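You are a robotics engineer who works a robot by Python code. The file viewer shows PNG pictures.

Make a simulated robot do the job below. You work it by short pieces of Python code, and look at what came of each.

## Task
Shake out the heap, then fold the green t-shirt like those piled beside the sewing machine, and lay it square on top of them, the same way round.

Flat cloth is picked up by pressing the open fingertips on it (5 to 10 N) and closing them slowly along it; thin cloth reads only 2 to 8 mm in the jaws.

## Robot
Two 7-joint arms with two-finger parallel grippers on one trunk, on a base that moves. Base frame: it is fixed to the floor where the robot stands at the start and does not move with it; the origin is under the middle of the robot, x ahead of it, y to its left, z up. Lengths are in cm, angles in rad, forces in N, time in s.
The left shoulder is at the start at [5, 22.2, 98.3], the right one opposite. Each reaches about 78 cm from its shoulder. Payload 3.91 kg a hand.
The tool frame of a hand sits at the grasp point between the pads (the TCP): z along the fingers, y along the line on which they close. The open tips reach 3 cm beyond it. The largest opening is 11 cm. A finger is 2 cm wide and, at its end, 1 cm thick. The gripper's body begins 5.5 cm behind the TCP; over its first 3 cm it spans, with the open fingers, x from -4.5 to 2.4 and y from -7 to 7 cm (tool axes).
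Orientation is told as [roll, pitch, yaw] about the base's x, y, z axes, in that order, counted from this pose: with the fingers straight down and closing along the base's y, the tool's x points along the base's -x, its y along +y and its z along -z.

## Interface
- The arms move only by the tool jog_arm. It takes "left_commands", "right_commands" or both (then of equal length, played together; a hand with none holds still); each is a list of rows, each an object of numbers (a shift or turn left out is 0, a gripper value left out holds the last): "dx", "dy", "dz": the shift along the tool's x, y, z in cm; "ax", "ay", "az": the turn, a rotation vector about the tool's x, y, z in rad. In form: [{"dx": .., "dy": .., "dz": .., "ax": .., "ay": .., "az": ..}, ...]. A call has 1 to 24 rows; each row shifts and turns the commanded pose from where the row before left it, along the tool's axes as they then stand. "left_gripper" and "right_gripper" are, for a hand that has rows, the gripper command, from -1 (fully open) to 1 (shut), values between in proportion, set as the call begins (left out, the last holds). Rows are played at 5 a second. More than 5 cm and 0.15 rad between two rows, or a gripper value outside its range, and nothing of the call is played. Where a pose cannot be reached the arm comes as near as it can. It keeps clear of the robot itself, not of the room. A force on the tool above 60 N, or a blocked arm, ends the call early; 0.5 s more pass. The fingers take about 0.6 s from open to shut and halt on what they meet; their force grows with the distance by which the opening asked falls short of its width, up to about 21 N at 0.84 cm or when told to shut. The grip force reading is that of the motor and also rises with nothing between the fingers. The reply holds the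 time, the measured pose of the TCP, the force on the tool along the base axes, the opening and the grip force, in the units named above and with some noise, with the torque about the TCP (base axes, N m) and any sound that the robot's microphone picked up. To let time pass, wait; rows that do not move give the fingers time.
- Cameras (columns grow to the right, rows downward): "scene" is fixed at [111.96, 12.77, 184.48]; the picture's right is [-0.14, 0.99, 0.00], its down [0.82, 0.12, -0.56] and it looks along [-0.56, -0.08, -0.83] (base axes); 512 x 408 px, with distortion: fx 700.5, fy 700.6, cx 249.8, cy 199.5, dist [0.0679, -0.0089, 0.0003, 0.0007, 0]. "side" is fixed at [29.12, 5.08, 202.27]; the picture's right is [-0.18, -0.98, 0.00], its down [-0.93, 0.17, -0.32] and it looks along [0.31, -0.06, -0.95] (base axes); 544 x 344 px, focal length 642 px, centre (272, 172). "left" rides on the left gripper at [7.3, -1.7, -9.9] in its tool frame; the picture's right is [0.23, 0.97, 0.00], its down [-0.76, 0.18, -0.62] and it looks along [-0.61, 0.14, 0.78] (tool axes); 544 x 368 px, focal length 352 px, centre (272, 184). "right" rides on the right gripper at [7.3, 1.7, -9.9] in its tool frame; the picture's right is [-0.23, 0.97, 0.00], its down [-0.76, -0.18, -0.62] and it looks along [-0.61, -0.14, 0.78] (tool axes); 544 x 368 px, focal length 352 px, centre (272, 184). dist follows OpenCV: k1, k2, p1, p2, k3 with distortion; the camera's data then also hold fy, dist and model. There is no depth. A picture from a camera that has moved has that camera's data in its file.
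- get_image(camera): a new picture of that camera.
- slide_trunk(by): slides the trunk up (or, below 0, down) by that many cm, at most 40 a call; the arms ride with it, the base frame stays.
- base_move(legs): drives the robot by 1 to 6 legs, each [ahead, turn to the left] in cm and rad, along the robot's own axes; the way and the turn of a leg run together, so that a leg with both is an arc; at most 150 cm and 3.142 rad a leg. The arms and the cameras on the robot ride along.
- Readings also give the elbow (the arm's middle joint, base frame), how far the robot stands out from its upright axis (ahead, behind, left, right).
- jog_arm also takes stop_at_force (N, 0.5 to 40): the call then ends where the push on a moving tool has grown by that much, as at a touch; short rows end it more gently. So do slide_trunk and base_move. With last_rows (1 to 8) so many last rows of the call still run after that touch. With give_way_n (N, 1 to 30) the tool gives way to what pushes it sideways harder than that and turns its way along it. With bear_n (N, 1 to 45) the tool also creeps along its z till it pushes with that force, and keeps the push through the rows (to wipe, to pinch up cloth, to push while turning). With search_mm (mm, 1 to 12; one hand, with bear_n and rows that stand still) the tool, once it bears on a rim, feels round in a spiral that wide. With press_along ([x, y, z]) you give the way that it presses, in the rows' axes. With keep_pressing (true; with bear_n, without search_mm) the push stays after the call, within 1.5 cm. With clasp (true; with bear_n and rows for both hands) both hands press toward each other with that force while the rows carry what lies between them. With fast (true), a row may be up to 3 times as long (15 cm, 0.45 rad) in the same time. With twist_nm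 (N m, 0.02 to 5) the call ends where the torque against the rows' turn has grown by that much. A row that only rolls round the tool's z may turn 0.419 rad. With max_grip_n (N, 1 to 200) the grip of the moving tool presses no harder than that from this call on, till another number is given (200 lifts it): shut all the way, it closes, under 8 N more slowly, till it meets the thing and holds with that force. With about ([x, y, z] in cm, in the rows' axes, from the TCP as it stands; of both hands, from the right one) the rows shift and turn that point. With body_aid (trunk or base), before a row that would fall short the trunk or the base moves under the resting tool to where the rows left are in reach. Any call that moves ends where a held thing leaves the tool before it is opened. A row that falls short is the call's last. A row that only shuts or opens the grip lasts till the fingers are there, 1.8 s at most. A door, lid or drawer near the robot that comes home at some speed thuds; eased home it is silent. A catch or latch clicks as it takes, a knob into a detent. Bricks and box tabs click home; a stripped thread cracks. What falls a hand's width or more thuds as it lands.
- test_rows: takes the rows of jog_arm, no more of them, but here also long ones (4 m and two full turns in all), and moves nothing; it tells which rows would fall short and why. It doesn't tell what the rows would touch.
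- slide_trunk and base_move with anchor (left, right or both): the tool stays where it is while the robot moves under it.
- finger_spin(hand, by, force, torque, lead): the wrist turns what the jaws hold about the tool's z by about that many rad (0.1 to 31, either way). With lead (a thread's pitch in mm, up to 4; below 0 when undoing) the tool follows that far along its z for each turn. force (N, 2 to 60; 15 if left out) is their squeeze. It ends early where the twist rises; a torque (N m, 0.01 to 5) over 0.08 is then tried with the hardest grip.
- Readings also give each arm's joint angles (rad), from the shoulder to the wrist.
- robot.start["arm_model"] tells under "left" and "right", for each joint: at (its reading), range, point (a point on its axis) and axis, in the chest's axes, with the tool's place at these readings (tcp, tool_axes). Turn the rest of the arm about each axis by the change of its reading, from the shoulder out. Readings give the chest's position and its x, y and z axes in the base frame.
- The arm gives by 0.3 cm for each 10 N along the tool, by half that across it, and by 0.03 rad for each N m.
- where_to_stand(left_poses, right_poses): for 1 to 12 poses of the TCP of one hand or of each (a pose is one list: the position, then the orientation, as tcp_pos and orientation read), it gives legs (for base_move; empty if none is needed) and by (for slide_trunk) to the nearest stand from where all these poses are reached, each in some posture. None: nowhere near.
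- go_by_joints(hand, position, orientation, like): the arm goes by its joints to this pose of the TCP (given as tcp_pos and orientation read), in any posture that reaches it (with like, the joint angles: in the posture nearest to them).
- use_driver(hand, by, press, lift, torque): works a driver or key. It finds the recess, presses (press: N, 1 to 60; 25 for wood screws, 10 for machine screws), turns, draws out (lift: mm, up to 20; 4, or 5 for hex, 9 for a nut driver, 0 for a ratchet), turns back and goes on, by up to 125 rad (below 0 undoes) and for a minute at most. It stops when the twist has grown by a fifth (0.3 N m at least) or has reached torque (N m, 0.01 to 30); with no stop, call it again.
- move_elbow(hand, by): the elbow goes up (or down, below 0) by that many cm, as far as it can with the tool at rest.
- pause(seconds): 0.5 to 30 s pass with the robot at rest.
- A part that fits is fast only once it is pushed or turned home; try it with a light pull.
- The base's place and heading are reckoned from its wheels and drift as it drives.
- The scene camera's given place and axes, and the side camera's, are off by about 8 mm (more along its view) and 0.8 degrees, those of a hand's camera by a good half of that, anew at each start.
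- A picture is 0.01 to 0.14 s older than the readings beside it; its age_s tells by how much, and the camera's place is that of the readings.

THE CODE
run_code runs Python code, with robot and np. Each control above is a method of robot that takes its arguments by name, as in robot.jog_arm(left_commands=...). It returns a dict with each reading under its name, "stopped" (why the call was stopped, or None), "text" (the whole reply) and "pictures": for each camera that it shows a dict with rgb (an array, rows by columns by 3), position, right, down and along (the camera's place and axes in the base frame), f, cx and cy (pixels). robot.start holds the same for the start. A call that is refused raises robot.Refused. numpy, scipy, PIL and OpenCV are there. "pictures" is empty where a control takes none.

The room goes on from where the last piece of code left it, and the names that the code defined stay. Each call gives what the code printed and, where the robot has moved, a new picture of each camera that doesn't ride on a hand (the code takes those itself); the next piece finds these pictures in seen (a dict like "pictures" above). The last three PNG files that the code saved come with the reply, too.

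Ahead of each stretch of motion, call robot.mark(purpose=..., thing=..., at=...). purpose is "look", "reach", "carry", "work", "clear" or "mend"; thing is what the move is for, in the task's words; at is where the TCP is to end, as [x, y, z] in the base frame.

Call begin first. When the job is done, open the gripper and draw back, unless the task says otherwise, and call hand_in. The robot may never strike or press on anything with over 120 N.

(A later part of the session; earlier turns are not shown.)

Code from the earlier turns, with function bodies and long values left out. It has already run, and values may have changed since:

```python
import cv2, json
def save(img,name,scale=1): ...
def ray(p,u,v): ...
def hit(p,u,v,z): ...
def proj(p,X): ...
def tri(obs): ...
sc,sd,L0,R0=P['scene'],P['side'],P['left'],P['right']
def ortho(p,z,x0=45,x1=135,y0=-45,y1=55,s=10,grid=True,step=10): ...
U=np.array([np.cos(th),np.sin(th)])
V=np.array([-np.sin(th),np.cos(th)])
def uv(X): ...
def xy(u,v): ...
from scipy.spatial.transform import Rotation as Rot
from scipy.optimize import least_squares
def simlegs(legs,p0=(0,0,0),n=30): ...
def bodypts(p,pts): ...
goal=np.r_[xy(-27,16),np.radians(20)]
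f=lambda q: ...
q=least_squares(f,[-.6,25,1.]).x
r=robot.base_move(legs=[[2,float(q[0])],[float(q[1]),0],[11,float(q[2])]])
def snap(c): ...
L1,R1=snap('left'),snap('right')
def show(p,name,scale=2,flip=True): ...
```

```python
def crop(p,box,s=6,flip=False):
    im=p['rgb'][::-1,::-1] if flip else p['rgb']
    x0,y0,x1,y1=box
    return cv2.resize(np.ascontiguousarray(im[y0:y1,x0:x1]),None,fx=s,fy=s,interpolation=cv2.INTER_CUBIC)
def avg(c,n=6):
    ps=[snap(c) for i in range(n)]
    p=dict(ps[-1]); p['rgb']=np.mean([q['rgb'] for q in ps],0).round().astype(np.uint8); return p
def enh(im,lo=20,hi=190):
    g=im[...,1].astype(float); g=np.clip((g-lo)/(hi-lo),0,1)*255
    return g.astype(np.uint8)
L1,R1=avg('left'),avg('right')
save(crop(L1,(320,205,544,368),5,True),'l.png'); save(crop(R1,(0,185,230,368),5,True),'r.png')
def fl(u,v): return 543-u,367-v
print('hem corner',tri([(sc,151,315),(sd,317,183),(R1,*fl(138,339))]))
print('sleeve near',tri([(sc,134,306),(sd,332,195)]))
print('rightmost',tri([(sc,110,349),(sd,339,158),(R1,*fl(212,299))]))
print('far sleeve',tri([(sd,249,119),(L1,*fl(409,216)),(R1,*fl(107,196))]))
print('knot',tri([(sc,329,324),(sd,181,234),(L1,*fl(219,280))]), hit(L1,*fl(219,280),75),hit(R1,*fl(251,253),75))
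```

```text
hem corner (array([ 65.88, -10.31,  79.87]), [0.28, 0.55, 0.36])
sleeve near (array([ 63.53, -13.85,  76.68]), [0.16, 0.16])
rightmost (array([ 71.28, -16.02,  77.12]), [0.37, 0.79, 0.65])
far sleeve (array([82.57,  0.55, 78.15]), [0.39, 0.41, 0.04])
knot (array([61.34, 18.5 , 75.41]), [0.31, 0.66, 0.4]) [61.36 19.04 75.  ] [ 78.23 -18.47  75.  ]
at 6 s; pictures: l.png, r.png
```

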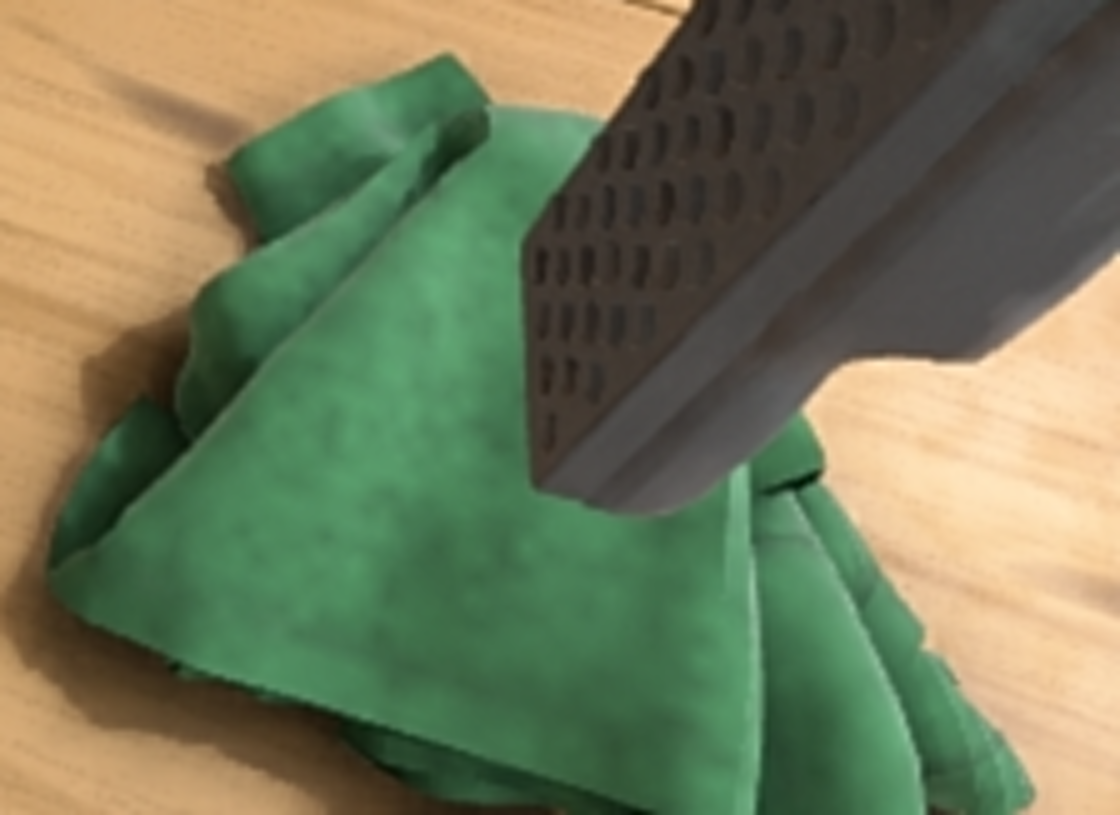

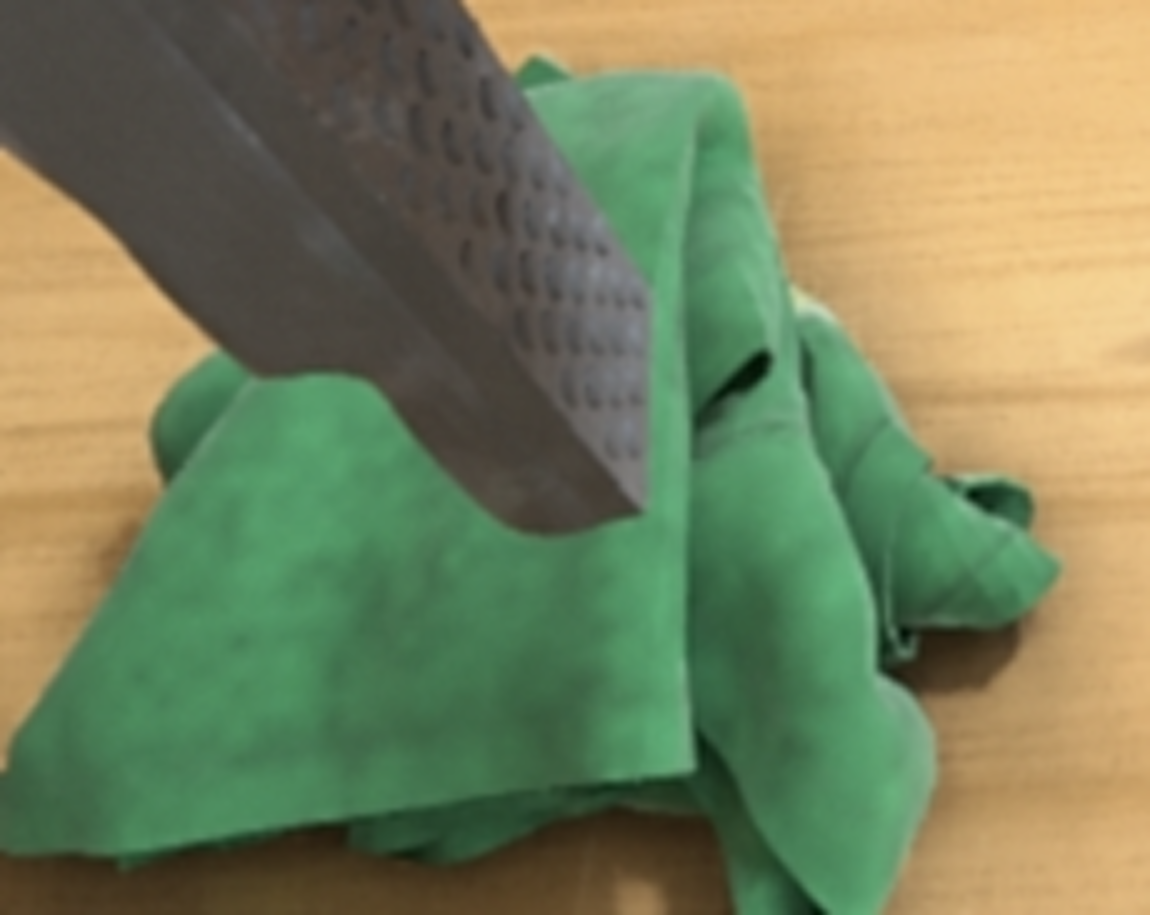

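```python
RD=np.diag([-1.,1,-1])
def R_of(o): return Rot.from_euler('xyz',o).as_matrix()@RD
def o_of(R): return Rot.from_matrix(R@RD).as_euler('xyz')
S={'r':r}
def pose(h,rr=None):
    rr=rr or S['r']; return np.array(rr[h+'_tcp_pos'],float),R_of(rr[h+'_orientation'])
p,R=pose('right'); print(p+R@[7.3,1.7,-9.9],R1['position'],R@[-.61,-.14,.78],R1['along'])
def Rdir(head,pitch,roll=0):
    # fingers point along heading (deg, base), pitch deg below horizontal; roll 0: camera under/behind, closing level; roll + = about the tool's z
    h,pt=np.radians(head),np.radians(pitch)
    z=np.array([np.cos(h)*np.cos(pt),np.sin(h)*np.cos(pt),-np.sin(pt)])
    y=np.array([-np.sin(h),np.cos(h),0]); x=np.cross(y,z)
    return np.c_[x,y,z]@Rot.from_rotvec([0,0,np.radians(roll)]).as_matrix()
def ang(Ra,Rb): return np.linalg.norm(Rot.from_matrix(Ra.T@Rb).as_rotvec())
from scipy.interpolate import PchipInterpolator, CubicSpline
from scipy.spatial.transform import RotationSpline, Slerp
def mkpath(ways,step=4.0,astep=0.13,n=None,smooth=True,ease=True):
    # ways: {hand:[(p,R),...]} equal counts, first = present pose
    hs=list(ways); m=len(ways[hs[0]])
    seg=[max(max(np.linalg.norm(ways[h][i+1][0]-ways[h][i][0])/step,ang(ways[h][i][1],ways[h][i+1][1])/astep,1e-3) for h in hs) for i in range(m-1)]
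    t=np.r_[0,np.cumsum(seg)]
    N=n or max(1,int(np.ceil(t[-1]+(1 if ease and t[-1]>2 else 0))))
    while True:
        w=np.ones(N)
        if ease and N>=4: w[0]=w[-1]=.5
        ts=np.clip(np.r_[0,np.cumsum(w)]/w.sum()*t[-1],0,t[-1])
        out={};ok=True
        for h in hs:
            ps=np.array([w_[0] for w_ in ways[h]])
            pp=PchipInterpolator(t,ps)(ts) if (smooth and m>2) else np.stack([np.interp(ts,t,ps[:,k]) for k in range(3)],1)
            RR=Slerp(t,Rot.from_matrix([w_[1] for w_ in ways[h]]))(ts).as_matrix()
            out[h]=list(zip(pp,RR))
            for i in range(N):
                if np.linalg.norm(pp[i+1]-pp[i])>4.9 or ang(RR[i],RR[i+1])>.147: ok=False
        if ok: return out
        N+=1
def rows_of(path):
    rows=[]
    for (p0,R0_),(p1,R1_) in zip(path[:-1],path[1:]):
        d=R0_.T@(p1-p0); a=Rot.from_matrix(R0_.T@R1_).as_rotvec()
        rows.append(dict(zip(['dx','dy','dz','ax','ay','az'],[round(float(x),4) for x in np.r_[d,a]])))
    return rows
def brief(rr):
    print('t',rr['t'],'stopped:',rr['stopped'])
    for h in ['left','right']:
        print(' ',h,rr[h+'_tcp_pos'],rr[h+'_orientation'],'F',rr[h+'_wrist_force'],'w',rr[h+'_grip_width'],rr[h+'_grasp_force'],'elbow',rr[h+'_elbow'],'uv',uv(rr[h+'_elbow']),'q',rr[h+'_joint angles'])
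def gcmd(w): return float(np.clip(1-2*w/11,-1,1))
def plan(left=None,right=None,**kw):
    ways={}
    for h,w in (('left',left),('right',right)):
        if w is not None: ways[h]=[pose(h)]+[(np.array(p,float),R) for p,R in w]
    return {h:rows_of(pa) for h,pa in mkpath(ways,**kw).items()}
def test(rows):
    n=len(next(iter(rows.values())))
    if n>24: print('too many rows',n); rows={h:v[:24] for h,v in rows.items()}
    t=robot.test_rows(**{h+'_commands':v for h,v in rows.items()}); print(n,'rows:',t['text']); return t
def run(rows,lg=None,rg=None,quiet=False,**kw):
    n=len(next(iter(rows.values())))
    k=int(np.ceil(n/24)); cuts=np.linspace(0,n,k+1).round().astype(int)
    for a,b in zip(cuts[:-1],cuts[1:]):
        args={h+'_commands':v[a:b] for h,v in rows.items()}
        if lg is not None: args['left_gripper']=lg
        if rg is not None: args['right_gripper']=rg
        rr=robot.jog_arm(**args,**kw); S['r']=rr
        if rr['stopped']: print(rr['text']); break
    if not quiet: brief(rr)
    return rr
print(Rdir(0,90))
Ra=Rdir(35,42,90); print(Ra)
A=np.array([65.9,-10.3,79.9])
Ctip=A+np.r_[2.2*U+1.7*V,0]
gA=Ctip-3*Ra[:,2]
preA=gA-7*Ra[:,2]+[0,0,1]
print(gA,preA)
rows=plan(right=[(preA,Ra)]); t=test(rows); print(t.keys())
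test(plan(right=[(preA,Ra),(gA,Ra)]))
```

```text
[ 58.37 -23.11 114.32] [ 58.35 -23.09 114.25] [ 0.62  0.07 -0.78] [ 0.62  0.07 -0.78]
[[-1.  0.  0.]
 [ 0.  1.  0.]
 [-0.  0. -1.]]
[[-0.57  0.55  0.61]
 [ 0.82  0.38  0.43]
 [-0.    0.74 -0.67]]
[65.94 -9.52 81.91] [ 61.68 -12.5   87.59]
13 rows: right hand would fall short: row 9, 10, 11, 12, 13 (row 9: joint 4 at its end (1 is at the shoulder); short by 1.4 cm and 0.105 rad; the last pose is in reach with the trunk moved by 15.0 cm; with body_aid the robot looks for a place from which the rows are in reach)
dict_keys(['stopped', 'text', 'right hand would fall short', 'pictures'])
15 rows: right hand would fall short: row 9, 10, 11, 12, 13 (row 9: joint 4 at its end (1 is at the shoulder); short by 1.7 cm and 0.105 rad; another posture of the arm reaches the last pose; with body_aid the robot looks for a place from which the rows are in reach)
at 6 s; pictures: scene, side
```

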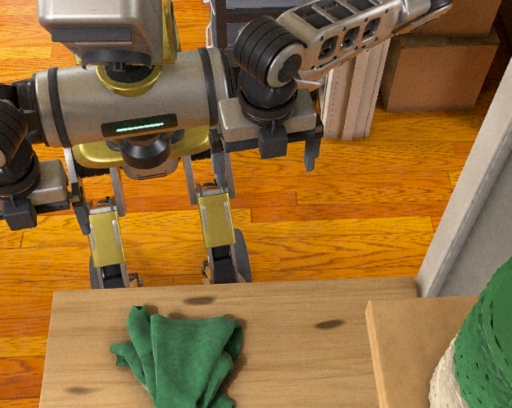

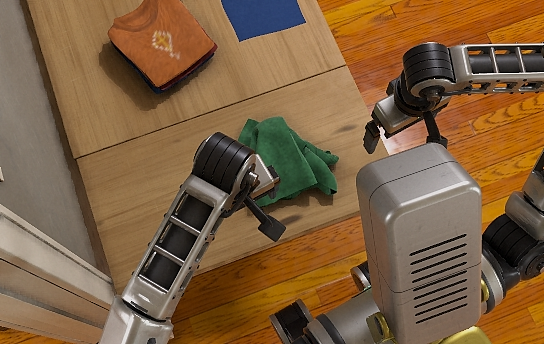

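```python
AM=robot.start['arm_model']
def fk(h,q,chest=None):
    m=AM[h]; R=np.eye(3); t=np.zeros(3); pts=[]
    for i in range(7):
        p=np.array(m['point'][i]); a=np.array(m['axis'][i]); a=a/np.linalg.norm(a)
        pts.append(R@p+t)
        Ri=Rot.from_rotvec(a*(q[i]-m['at'][i])).as_matrix()
        t=R@(p-Ri@p)+t; R=R@Ri
    P_=R@np.array(m['tcp'])+t; RR=R@np.array(m['tool_axes']).T
    cp,cR=chest or getchest()
    return cR@P_+cp,cR@RR,np.array(pts)@cR.T+cp
def getchest(dz=0,rr=None):
    rr=rr or S['r']; return np.array(rr['chest position'])+[0,0,dz],np.array(rr['chest axes']).T
def mkchest(x,y,hd,z): return np.array([x,y,z],float),Rot.from_euler('z',hd,degrees=True).as_matrix()
def ik(h,p,R,q0,chest=None,w=0.3,mid=0.0):
    lo,hi=np.array(AM[h]['range']).T; lo=lo+.03;hi=hi-.03
    q0=np.clip(q0,lo+1e-3,hi-1e-3)
    def f(q):
        P_,RR,_=fk(h,q,chest)
        return np.r_[P_-p,20*Rot.from_matrix(RR@R.T).as_rotvec(),w*(q-q0),mid*(q-(lo+hi)/2)/(hi-lo)]
    s=least_squares(f,q0,bounds=(lo,hi),max_nfev=40)
    P_,RR,pts=fk(h,s.x,chest)
    return s.x,np.linalg.norm(P_-p),ang(RR,R),pts
def qof(h): return np.array(S['r'][h+'_joint angles'])
print(fk('right',qof('right'))[0],pose('right')[0],fk('left',qof('left'))[0],pose('left')[0])
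def simpath(h,ways,chest=None,q=None,start=None,verbose=True):
    q=qof(h) if q is None else q
    st=start or fk(h,q,chest)[:2]
    out=[]
    for p,R in ways:
        pa=mkpath({h:[st,(np.array(p,float),R)]},step=4.8,astep=.145,ease=False)[h]; me=0;ma=0;mv=-99
        for pp,RR in pa[1:]:
            q,e,a,pts=ik(h,pp,RR,q,chest); me=max(me,e);ma=max(ma,a);mv=max(mv,uv(pts[3])[1])
        st=(np.array(p,float),R)
        if verbose: print('  ',h,np.array(p),'err %.1f %.2f'%(me,ma),'q',q,'elbow',pts[3],'uv',uv(pts[3]))
    return q
for dz in [10,15]:
  for hd,pt in [(35,42),(20,45),(15,55)]:
    Ra=Rdir(hd,pt,90); gA=Ctip-3*Ra[:,2]; preA=gA-6*Ra[:,2]+[0,0,1]
    print(dz,hd,pt); simpath('right',[(preA,Ra),(gA,Ra),([74,-8,130],Rdir(hd,20,90))],getchest(dz))
```

```text
[ 65.81 -22.29 104.43] [ 65.82 -22.3  104.42] [ 55.28   6.76 110.35] [ 55.28   6.75 110.39]
10 35 42
   right [ 62.29 -12.07  86.92] err 2.8 0.11 q [ 1.92  0.06 -2.24  2.48 -2.51  1.49  0.83] elbow [ 70.86 -28.19 117.35] uv [ 9.32 -1.06]
   right [65.94 -9.52 81.91] err 0.0 0.00 q [ 1.83  0.09 -2.39  2.35 -2.74  1.37  0.83] elbow [ 71.88 -28.96 114.57] uv [10.19 -2.  ]
   right [ 74  -8 130] err 0.0 0.00 q [ 2.72  0.55 -1.82  1.9  -1.66  1.07 -0.31] elbow [ 59.25 -46.8  132.23] uv [ -5.4  -17.31]
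10 20 45
   right [ 61.78 -10.41  87.26] err 1.2 0.05 q [ 2.13 -0.16 -2.19  2.43 -2.17  1.38  1.13] elbow [ 65.77 -23.17 122.86] uv [5.2  4.78]
   right [65.77 -8.96 82.02] err 0.0 0.00 q [ 2.   -0.18 -2.39  2.26 -2.35  1.29  1.12] elbow [ 67.35 -22.31 119.01] uv [6.91 5.35]
   right [ 74  -8 130] err 0.0 0.00 q [ 2.81  0.38 -1.91  1.83 -1.64  1.24 -0.12] elbow [ 56.31 -42.93 134.96] uv [ -7.61 -12.98]
10 15 55
   right [62.78 -9.57 88.27] err 0.0 0.00 q [ 2.32 -0.13 -2.2   2.33 -1.9   1.04  1.  ] elbow [ 63.11 -24.91 127.48] uv [2.27 3.55]
   right [66.1  -8.68 82.36] err 0.0 0.00 q [ 2.13 -0.19 -2.38  2.19 -2.11  1.    1.05] elbow [ 65.56 -22.63 122.62] uv [5.09 5.35]
   right [ 74  -8 130] err 0.0 0.00 q [ 2.91  0.28 -2.03  1.79 -1.55  1.21 -0.06] elbow [ 53.14 -41.27 136.49] uv [-10.43 -10.79]
15 35 42
   right [ 62.29 -12.07  86.92] err 2.6 0.10 q [ 1.65  0.16 -2.32  2.47 -2.81  1.61  0.75] elbow [ 73.05 -30.9  114.46] uv [11.   -4.11]
   right [65.94 -9.52 81.91] err 0.0 0.00 q [ 1.73 -0.03 -2.52  2.24 -2.83  1.36  0.96] elbow [ 71.28 -25.87 116.51] uv [10.14  1.15]
   right [ 74  -8 130] err 0.0 0.00 q [ 2.81  0.53 -2.02  2.05 -1.75  0.92 -0.11] elbow [ 57.29 -46.98 138.3 ] uv [ -7.37 -17.15]
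15 20 45
   right [ 61.78 -10.41  87.26] err 1.3 0.06 q [ 1.84 -0.13 -2.28  2.35 -2.37  1.54  1.1 ] elbow [ 69.15 -22.9  119.97] uv [8.57 4.45]
   right [65.77 -8.96 82.02] err 0.0 0.00 q [ 1.74 -0.12 -2.43  2.16 -2.51  1.4   1.06] elbow [ 69.88 -23.12 116.95] uv [9.25 4.11]
   right [ 74  -8 130] err 0.0 0.00 q [ 2.66  0.42 -1.82  1.98 -1.81  1.33  0.03] elbow [ 59.96 -42.81 137.97] uv [ -4.   -13.52]
15 15 55
   right [62.78 -9.57 88.27] err 0.0 0.00 q [ 2.03 -0.11 -2.25  2.28 -2.11  1.22  1.04] elbow [ 67.68 -23.91 125.36] uv [6.95 3.72]
   right [66.1  -8.68 82.36] err 0.0 0.00 q [ 1.88 -0.14 -2.41  2.11 -2.27  1.15  1.03] elbow [ 68.98 -22.99 120.76] uv [8.39 4.39]
   right [ 74  -8 130] err 0.0 0.00 q [ 2.78  0.33 -1.94  1.95 -1.72  1.3   0.1 ] elbow [ 56.85 -41.28 139.99] uv [ -6.79 -11.46]
at 6 s; pictures: none, as the robot has not moved
```

```python
Ra=Rdir(30,54,90)
fw=np.array([np.cos(np.radians(30)),np.sin(np.radians(30)),0])
Ctip=A+np.r_[2.7*U+2.1*V,0]
gA=Ctip-3*Ra[:,2]
preA=gA-3.5*fw+[0,0,4.5]
robot.mark(purpose="reach",thing="hem corner of the green t-shirt",at=gA.round(1).tolist())
S['r']=robot.slide_trunk(by=15); brief(S['r'])
rows=plan(right=[(preA,Ra)],step=4.5,astep=.14); t=test(rows)
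```

```text
t 8.7 stopped: None
  left [55.3, 6.75, 125.31] [-0.002, 0.002, 0.339] F [-0.7, -2.1, 0.6] w 10.99 0.0 elbow [33.4, 23.5, 135.8] uv [-18.39  56.45] q [2.747, 0.654, -1.953, 1.752, -0.621, 1.812, -2.107]
  right [65.87, -22.3, 119.31] [0.0, 0.0, 0.337] F [0.5, -0.1, 0.1] w 10.99 0.0 elbow [61.9, -50.5, 133.3] uv [ -3.45 -21.43] q [2.608, 0.721, -1.89, 1.934, -0.73, 1.695, -2.0]
12 rows: every row is in reach
at 9 s; pictures: scene, side
```

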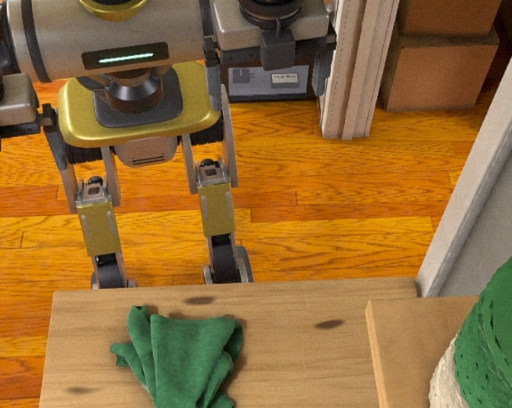

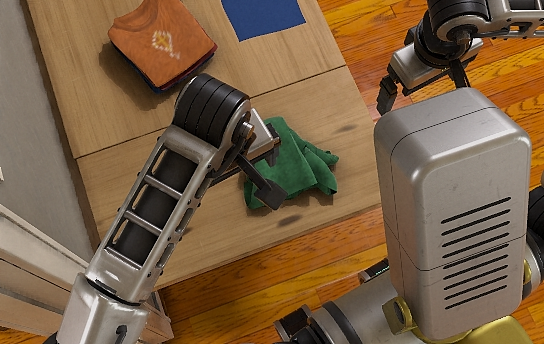

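```python
L2=avg('left',4); R2=avg('right',4)
r=run(rows,rg=gcmd(5))
R3=avg('right',4)
save(np.vstack([L2['rgb'][::-1,::-1],R2['rgb'][::-1,::-1]]),'l.png',1.5)
show(R3,'r.png',2,flip=False)
```

```text
t 11.5 stopped: None
  left [55.28, 6.76, 125.4] [-0.002, 0.0, 0.339] F [-1.1, -2.7, 0.6] w 10.99 0.0 elbow [33.4, 23.6, 135.9] uv [-18.38  56.55] q [2.747, 0.654, -1.953, 1.754, -0.623, 1.812, -2.107]
  right [63.54, -10.33, 86.96] [0.628, 0.002, -1.051] F [1.0, -0.4, 0.2] w 4.97 0.0 elbow [71.7, -29.2, 120.7] uv [ 9.97 -2.2 ] q [1.864, 0.096, -2.271, 2.354, -2.423, 1.279, 0.773]
at 11 s; pictures: scene, side, l.png, r.png
```

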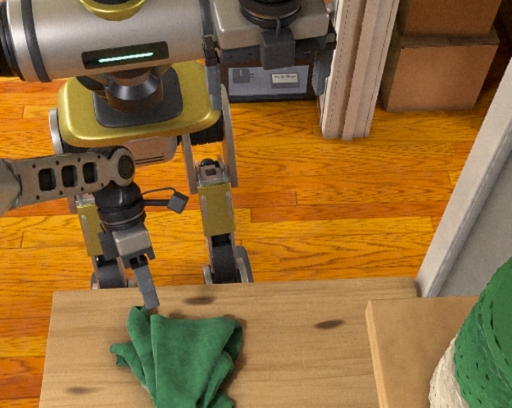

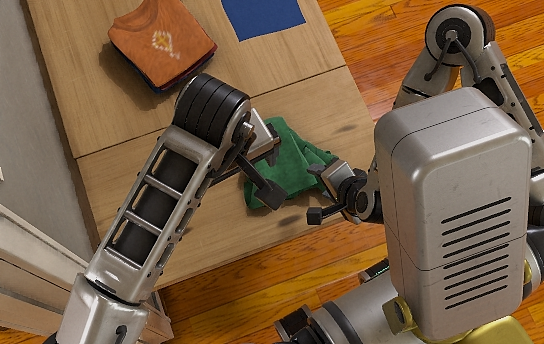

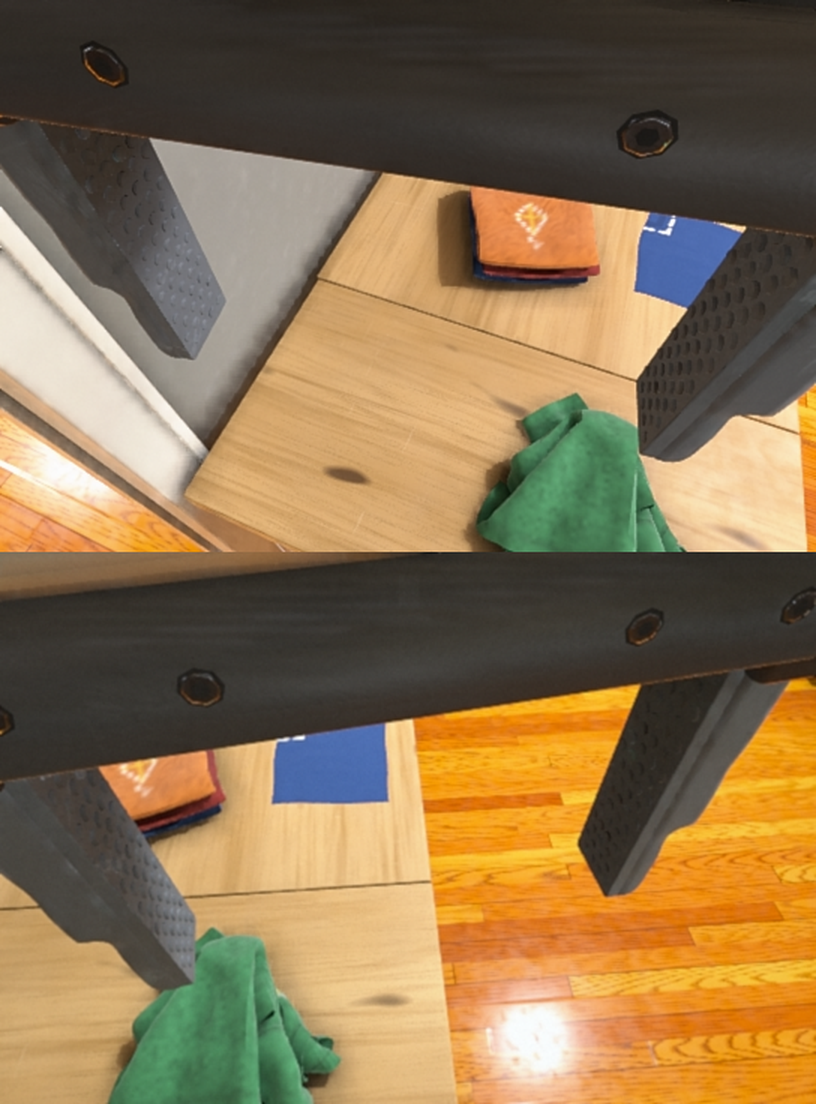

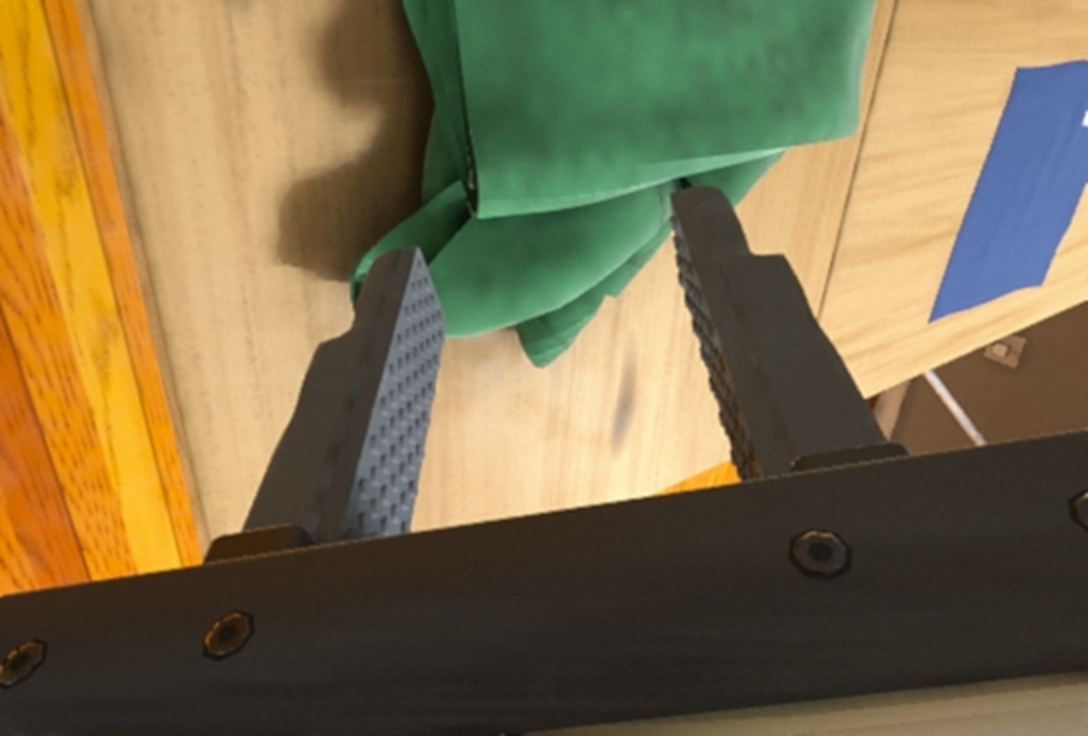

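```python
A2,e=tri([(R3,239,109),(R1,*fl(138,339)),(sd,317,183),(sc,151,315)]);print(A2,e)
print(tri([(R3,239,109),(R1,*fl(138,339))]))
p,R=pose('right')
for w in (-2.5,2.5):
    for x in (1,-1): print(proj(R3,p+R@[x,w,3])*2)
save(crop(R3,(170,0,330,130),6),'r.png')
save(crop(L2,(290,110,440,210),7,True),'l.png')
print('pile near corners', tri([(sd,158,87),(L2,*fl(321,176))]), tri([(sd,214,44),(L2,*fl(398,176)),(R2,*fl(143,157))]))
```

```text
[ 65.98 -10.1   79.88] [0.63, 0.15, 0.78, 0.16]
(array([66.21, -9.67, 79.56]), [0.2, 0.2])
[414.65 249.21]
[445.   326.61]
[656.68 197.73]
[668.85 282.94]
pile near corners (array([90.71, 17.71, 82.91]), [0.24, 0.24]) (array([99.47,  5.  , 81.75]), [0.34, 0.44, 0.11])
at 11 s; pictures: r.png, l.png
```

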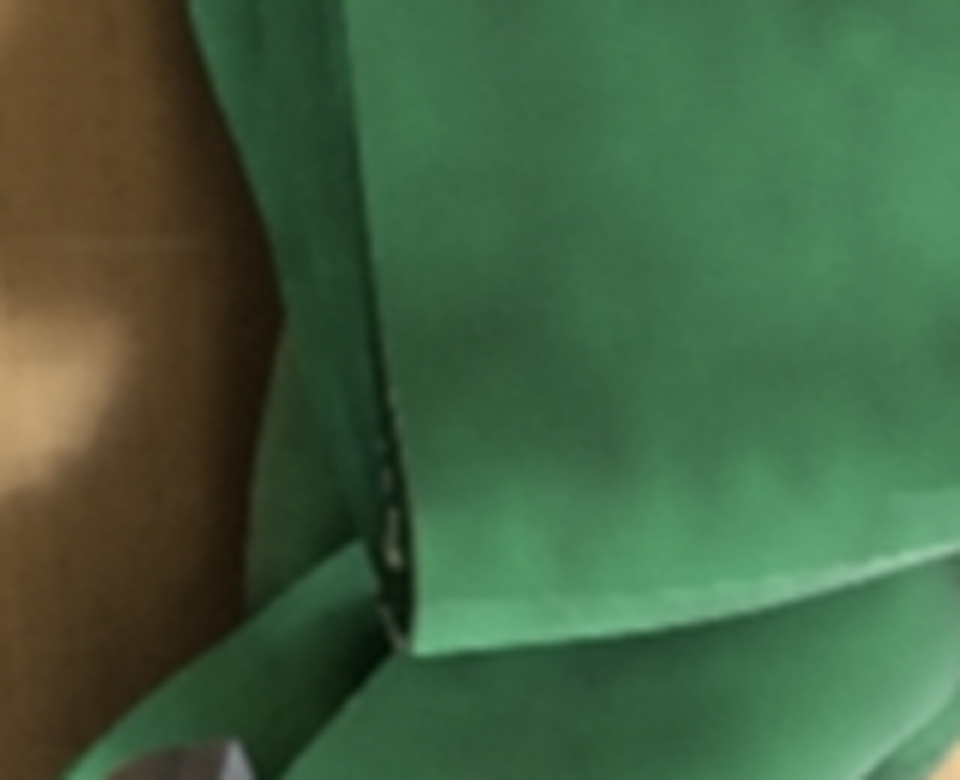

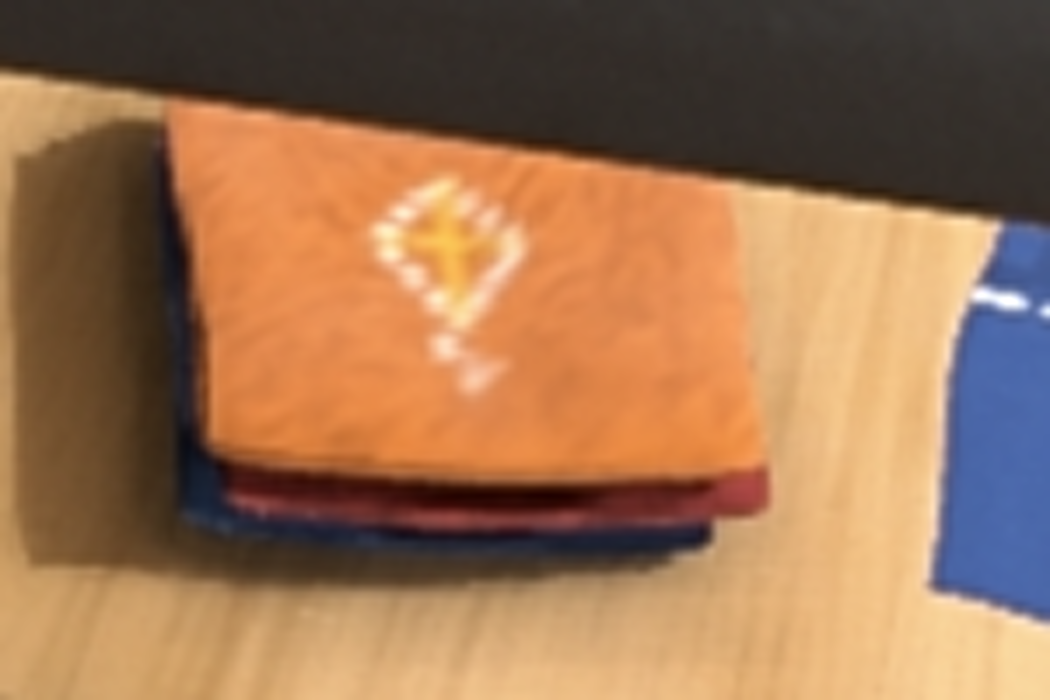

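```python
A=np.array([66.1,-9.9,79.5])
Ctip=A+np.r_[3.2*U+1.7*V,0]
gA=Ctip-3*Ra[:,2]
rows=plan(right=[(gA-2.6*fw+[0,0,1.5],Ra),(gA-2.0*fw,Ra),(gA,Ra)],step=1.5)
r=run(rows)
R4=avg('right',3); show(R4,'r.png',2,flip=False)
```

```text
t 13.3 stopped: None
  left [55.29, 6.76, 125.4] [-0.002, 0.0, 0.339] F [-1.0, -2.6, 0.8] w 10.99 0.0 elbow [33.4, 23.6, 135.9] uv [-18.38  56.55] q [2.747, 0.654, -1.953, 1.754, -0.623, 1.812, -2.108]
  right [67.52, -8.57, 81.89] [0.627, 0.0, -1.042] F [0.0, 0.3, -0.1] w 4.97 0.1 elbow [72.3, -29.0, 117.5] uv [10.59 -2.11] q [1.756, 0.093, -2.377, 2.143, -2.538, 1.143, 0.714]
at 13 s; pictures: scene, side, r.png
```

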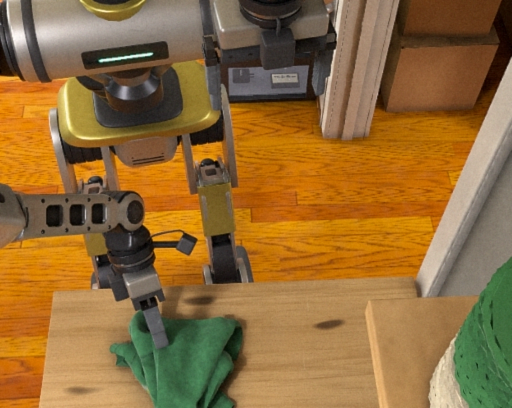

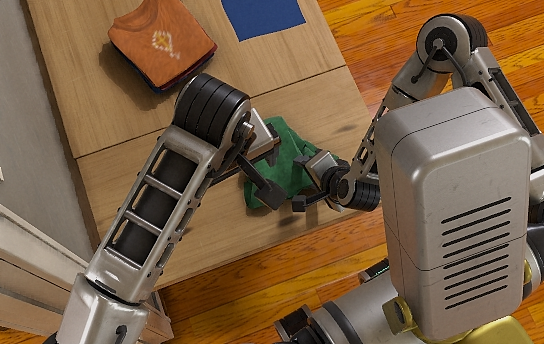

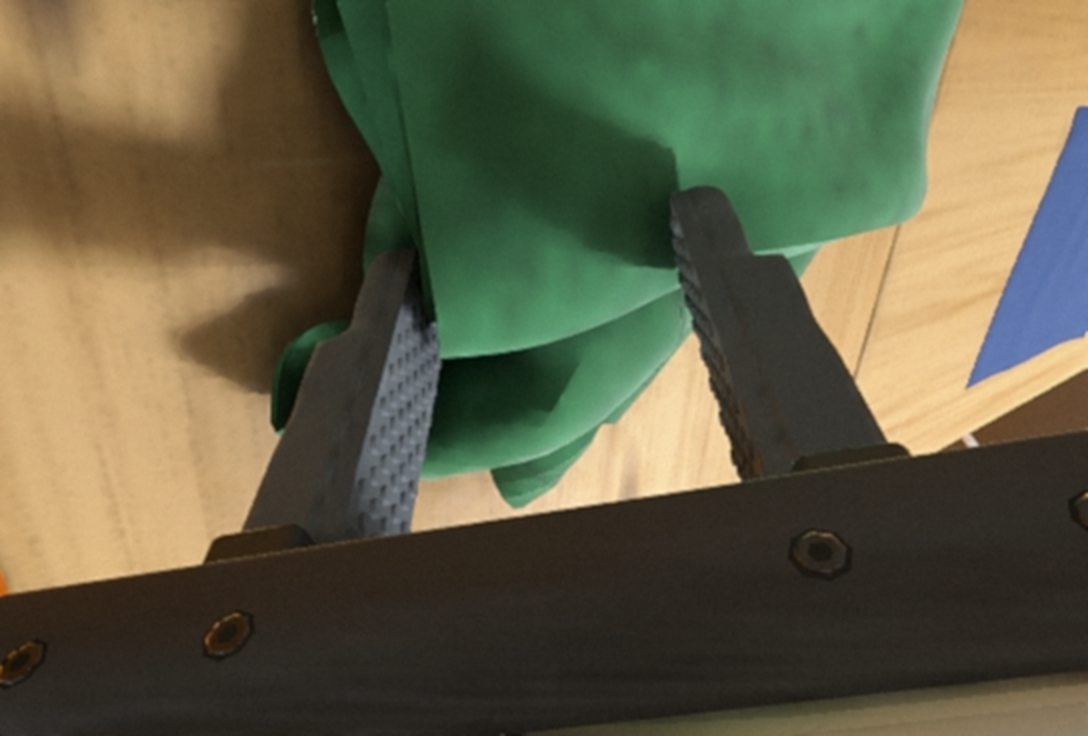

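```python
print(proj(R4,[66.1,-9.9,79.7])*2)
sc2=avg('scene',5); sd2=avg('side',3)
save(np.hstack([crop(sc,(110,290,200,370),6),crop(sc2,(110,290,200,370),6)]),'a.png')
save(crop(R4,(130,60,330,240),5),'r.png')
p,R=pose('right')
for x in (1,-1): print(p+R@[x,-2.5,3])
for z in (78,79,80): print(hit(R4,220,179,z),hit(R4,207,100,z))
```

```text
[406.08 377.34]
[66.79 -7.84 77.99]
[67.8  -9.57 77.99]
[ 67.8 -10.3  78. ] [66.63 -6.82 78.  ]
[67.2  -9.85 79.  ] [66.11 -6.63 79.  ]
[66.59 -9.39 80.  ] [65.6  -6.45 80.  ]
at 13 s; pictures: a.png, r.png
```

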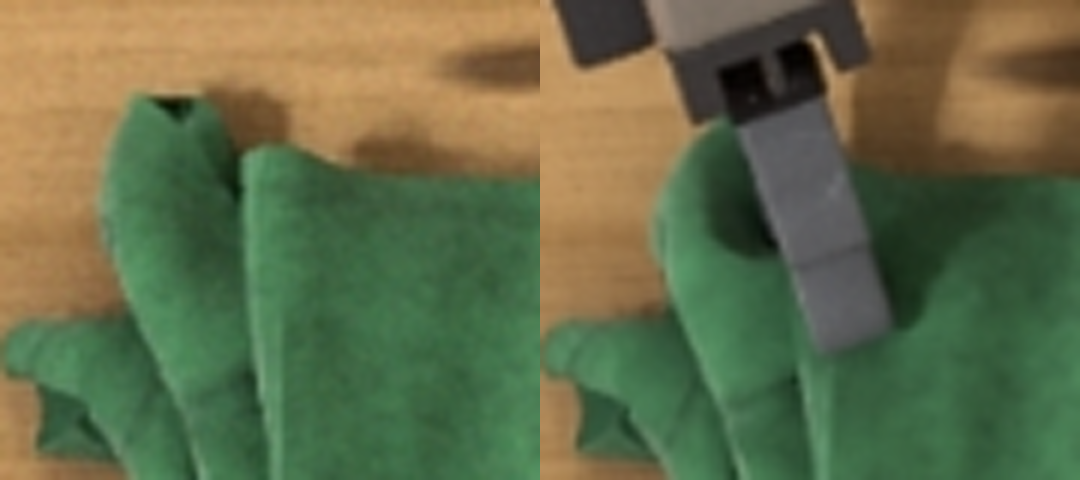

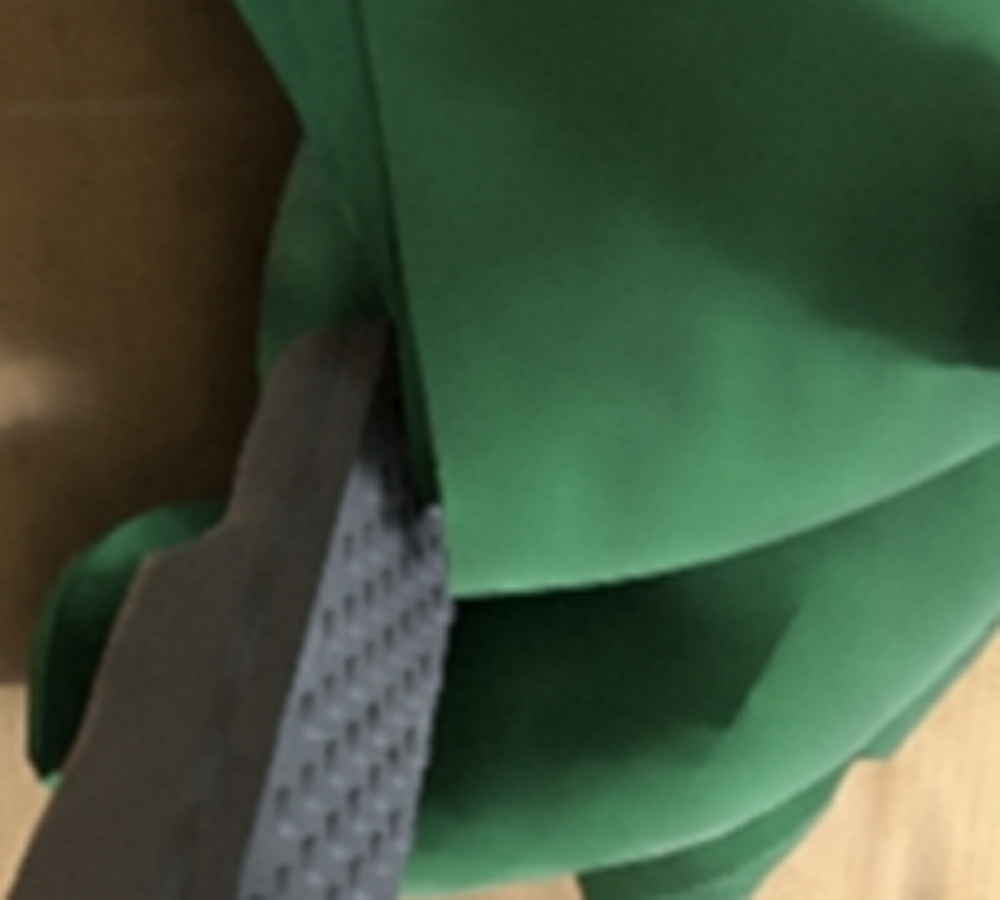

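```python
r=run({'right':[{'dz':0.3},{'dz':0.3},{},{},{}]},rg=1)
R5=avg('right',3); show(R5,'r.png',2,flip=False)
```

```text
t 14.8 stopped: None
  left [55.28, 6.76, 125.4] [-0.002, 0.0, 0.339] F [-0.8, -2.0, 0.8] w 10.99 0.1 elbow [33.4, 23.5, 135.9] uv [-18.39  56.45] q [2.747, 0.654, -1.953, 1.752, -0.621, 1.812, -2.108]
  right [67.81, -8.38, 81.41] [0.627, 0.0, -1.042] F [-0.5, 0.6, 1.1] w 0.91 21.1 elbow [72.7, -29.9, 116.0] uv [10.83 -3.07] q [1.707, 0.127, -2.346, 2.124, -2.552, 1.166, 0.66]
at 15 s; pictures: scene, side, r.png
```

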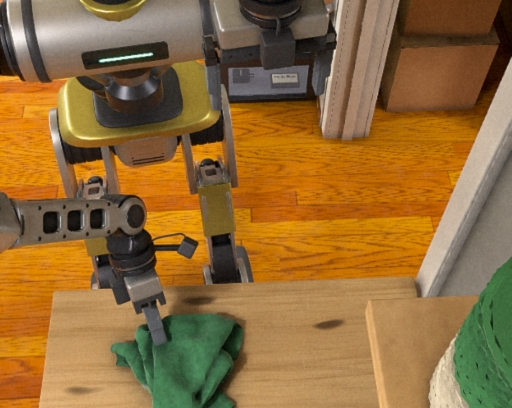

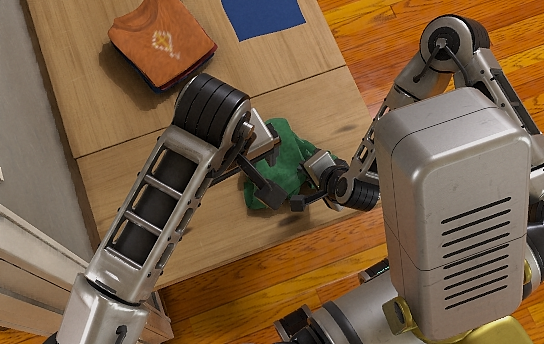

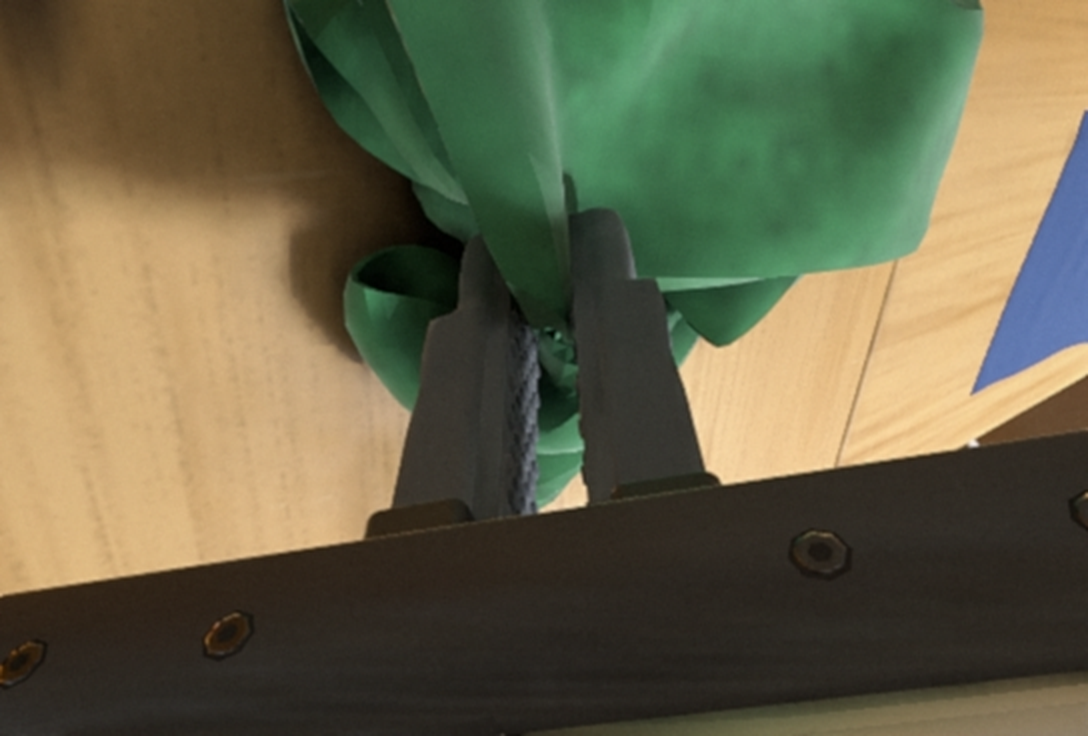

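```python
robot.mark(purpose="work",thing="green t-shirt: lift it out of the heap",at=[72,-12,128])
rows=plan(right=[([68.5,-9.5,95],Rdir(30,50,90))],step=3.5)
r=run(rows)
R6=avg('right',3); show(R6,'r.png',2,flip=False)
sc2=avg('scene',3); save(crop(sc2,(60,200,300,408),4),'a.png')
```

```text
t 16.5 stopped: None
  left [55.29, 6.76, 125.4] [-0.002, 0.0, 0.339] F [-0.8, -1.5, 1.2] w 10.99 0.0 elbow [33.4, 23.5, 135.9] uv [-18.39  56.45] q [2.747, 0.654, -1.953, 1.752, -0.621, 1.812, -2.108]
  right [68.42, -9.53, 95.04] [0.7, -0.004, -1.051] F [2.0, -1.5, -0.6] w 0.91 21.2 elbow [70.7, -35.1, 126.4] uv [ 7.94 -7.83] q [2.075, 0.281, -2.154, 2.354, -2.244, 1.19, 0.531]
at 17 s; pictures: scene, side, r.png, a.png
```

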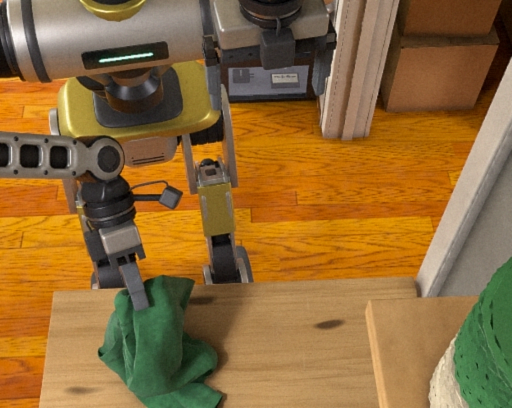

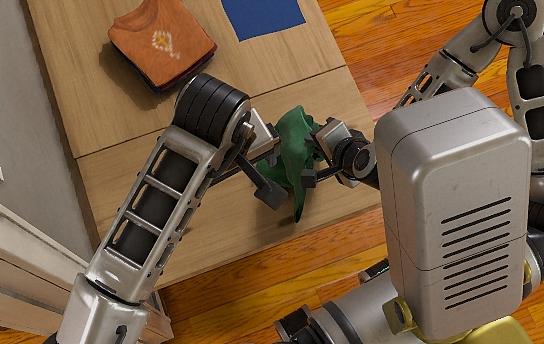

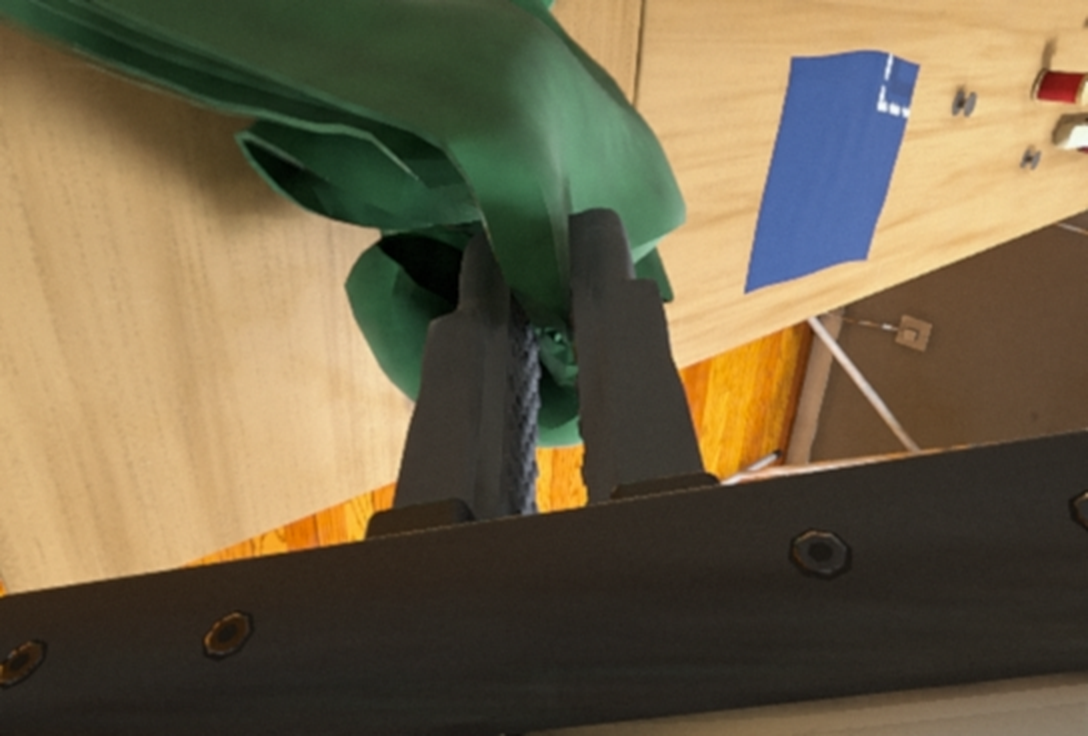

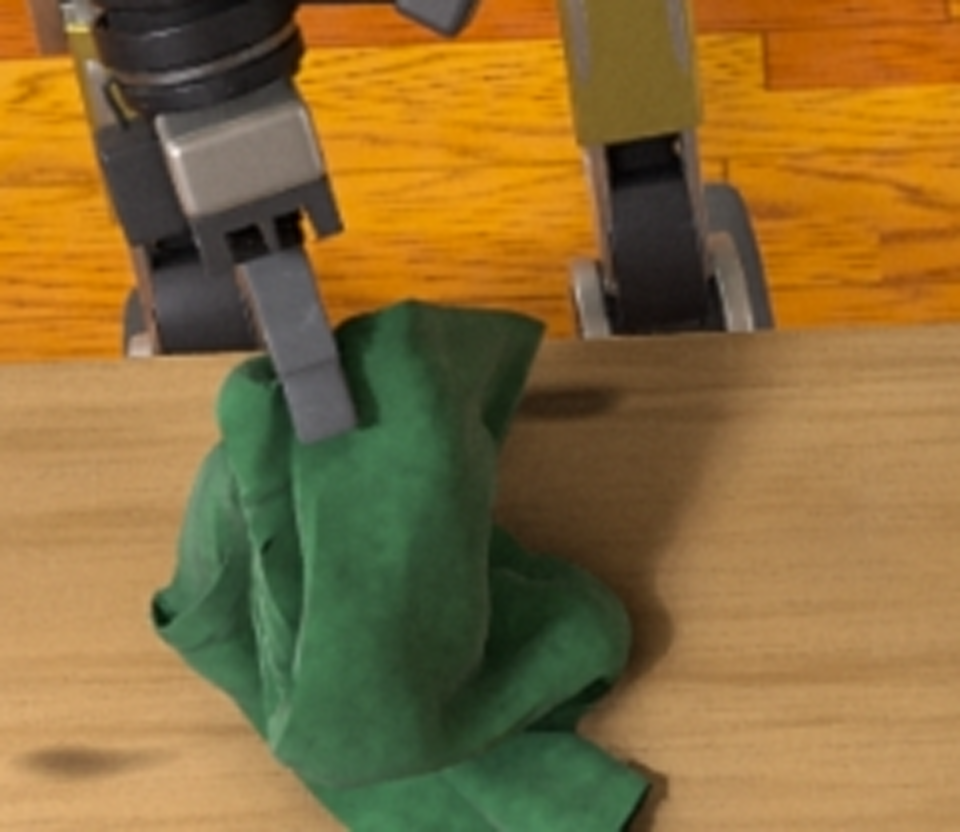

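```python
sd2=avg('side',4); L3=avg('left',3)
print(tri([(sc2,195.5,281),(sd2,297,223)]))
save(crop(sd2,(240,90,380,240),6),'a.png'); show(L3,'l.png')
```

```text
(array([58.49, -4.86, 78.71]), [0.51, 0.51])
at 20 s; pictures: a.png, l.png
```

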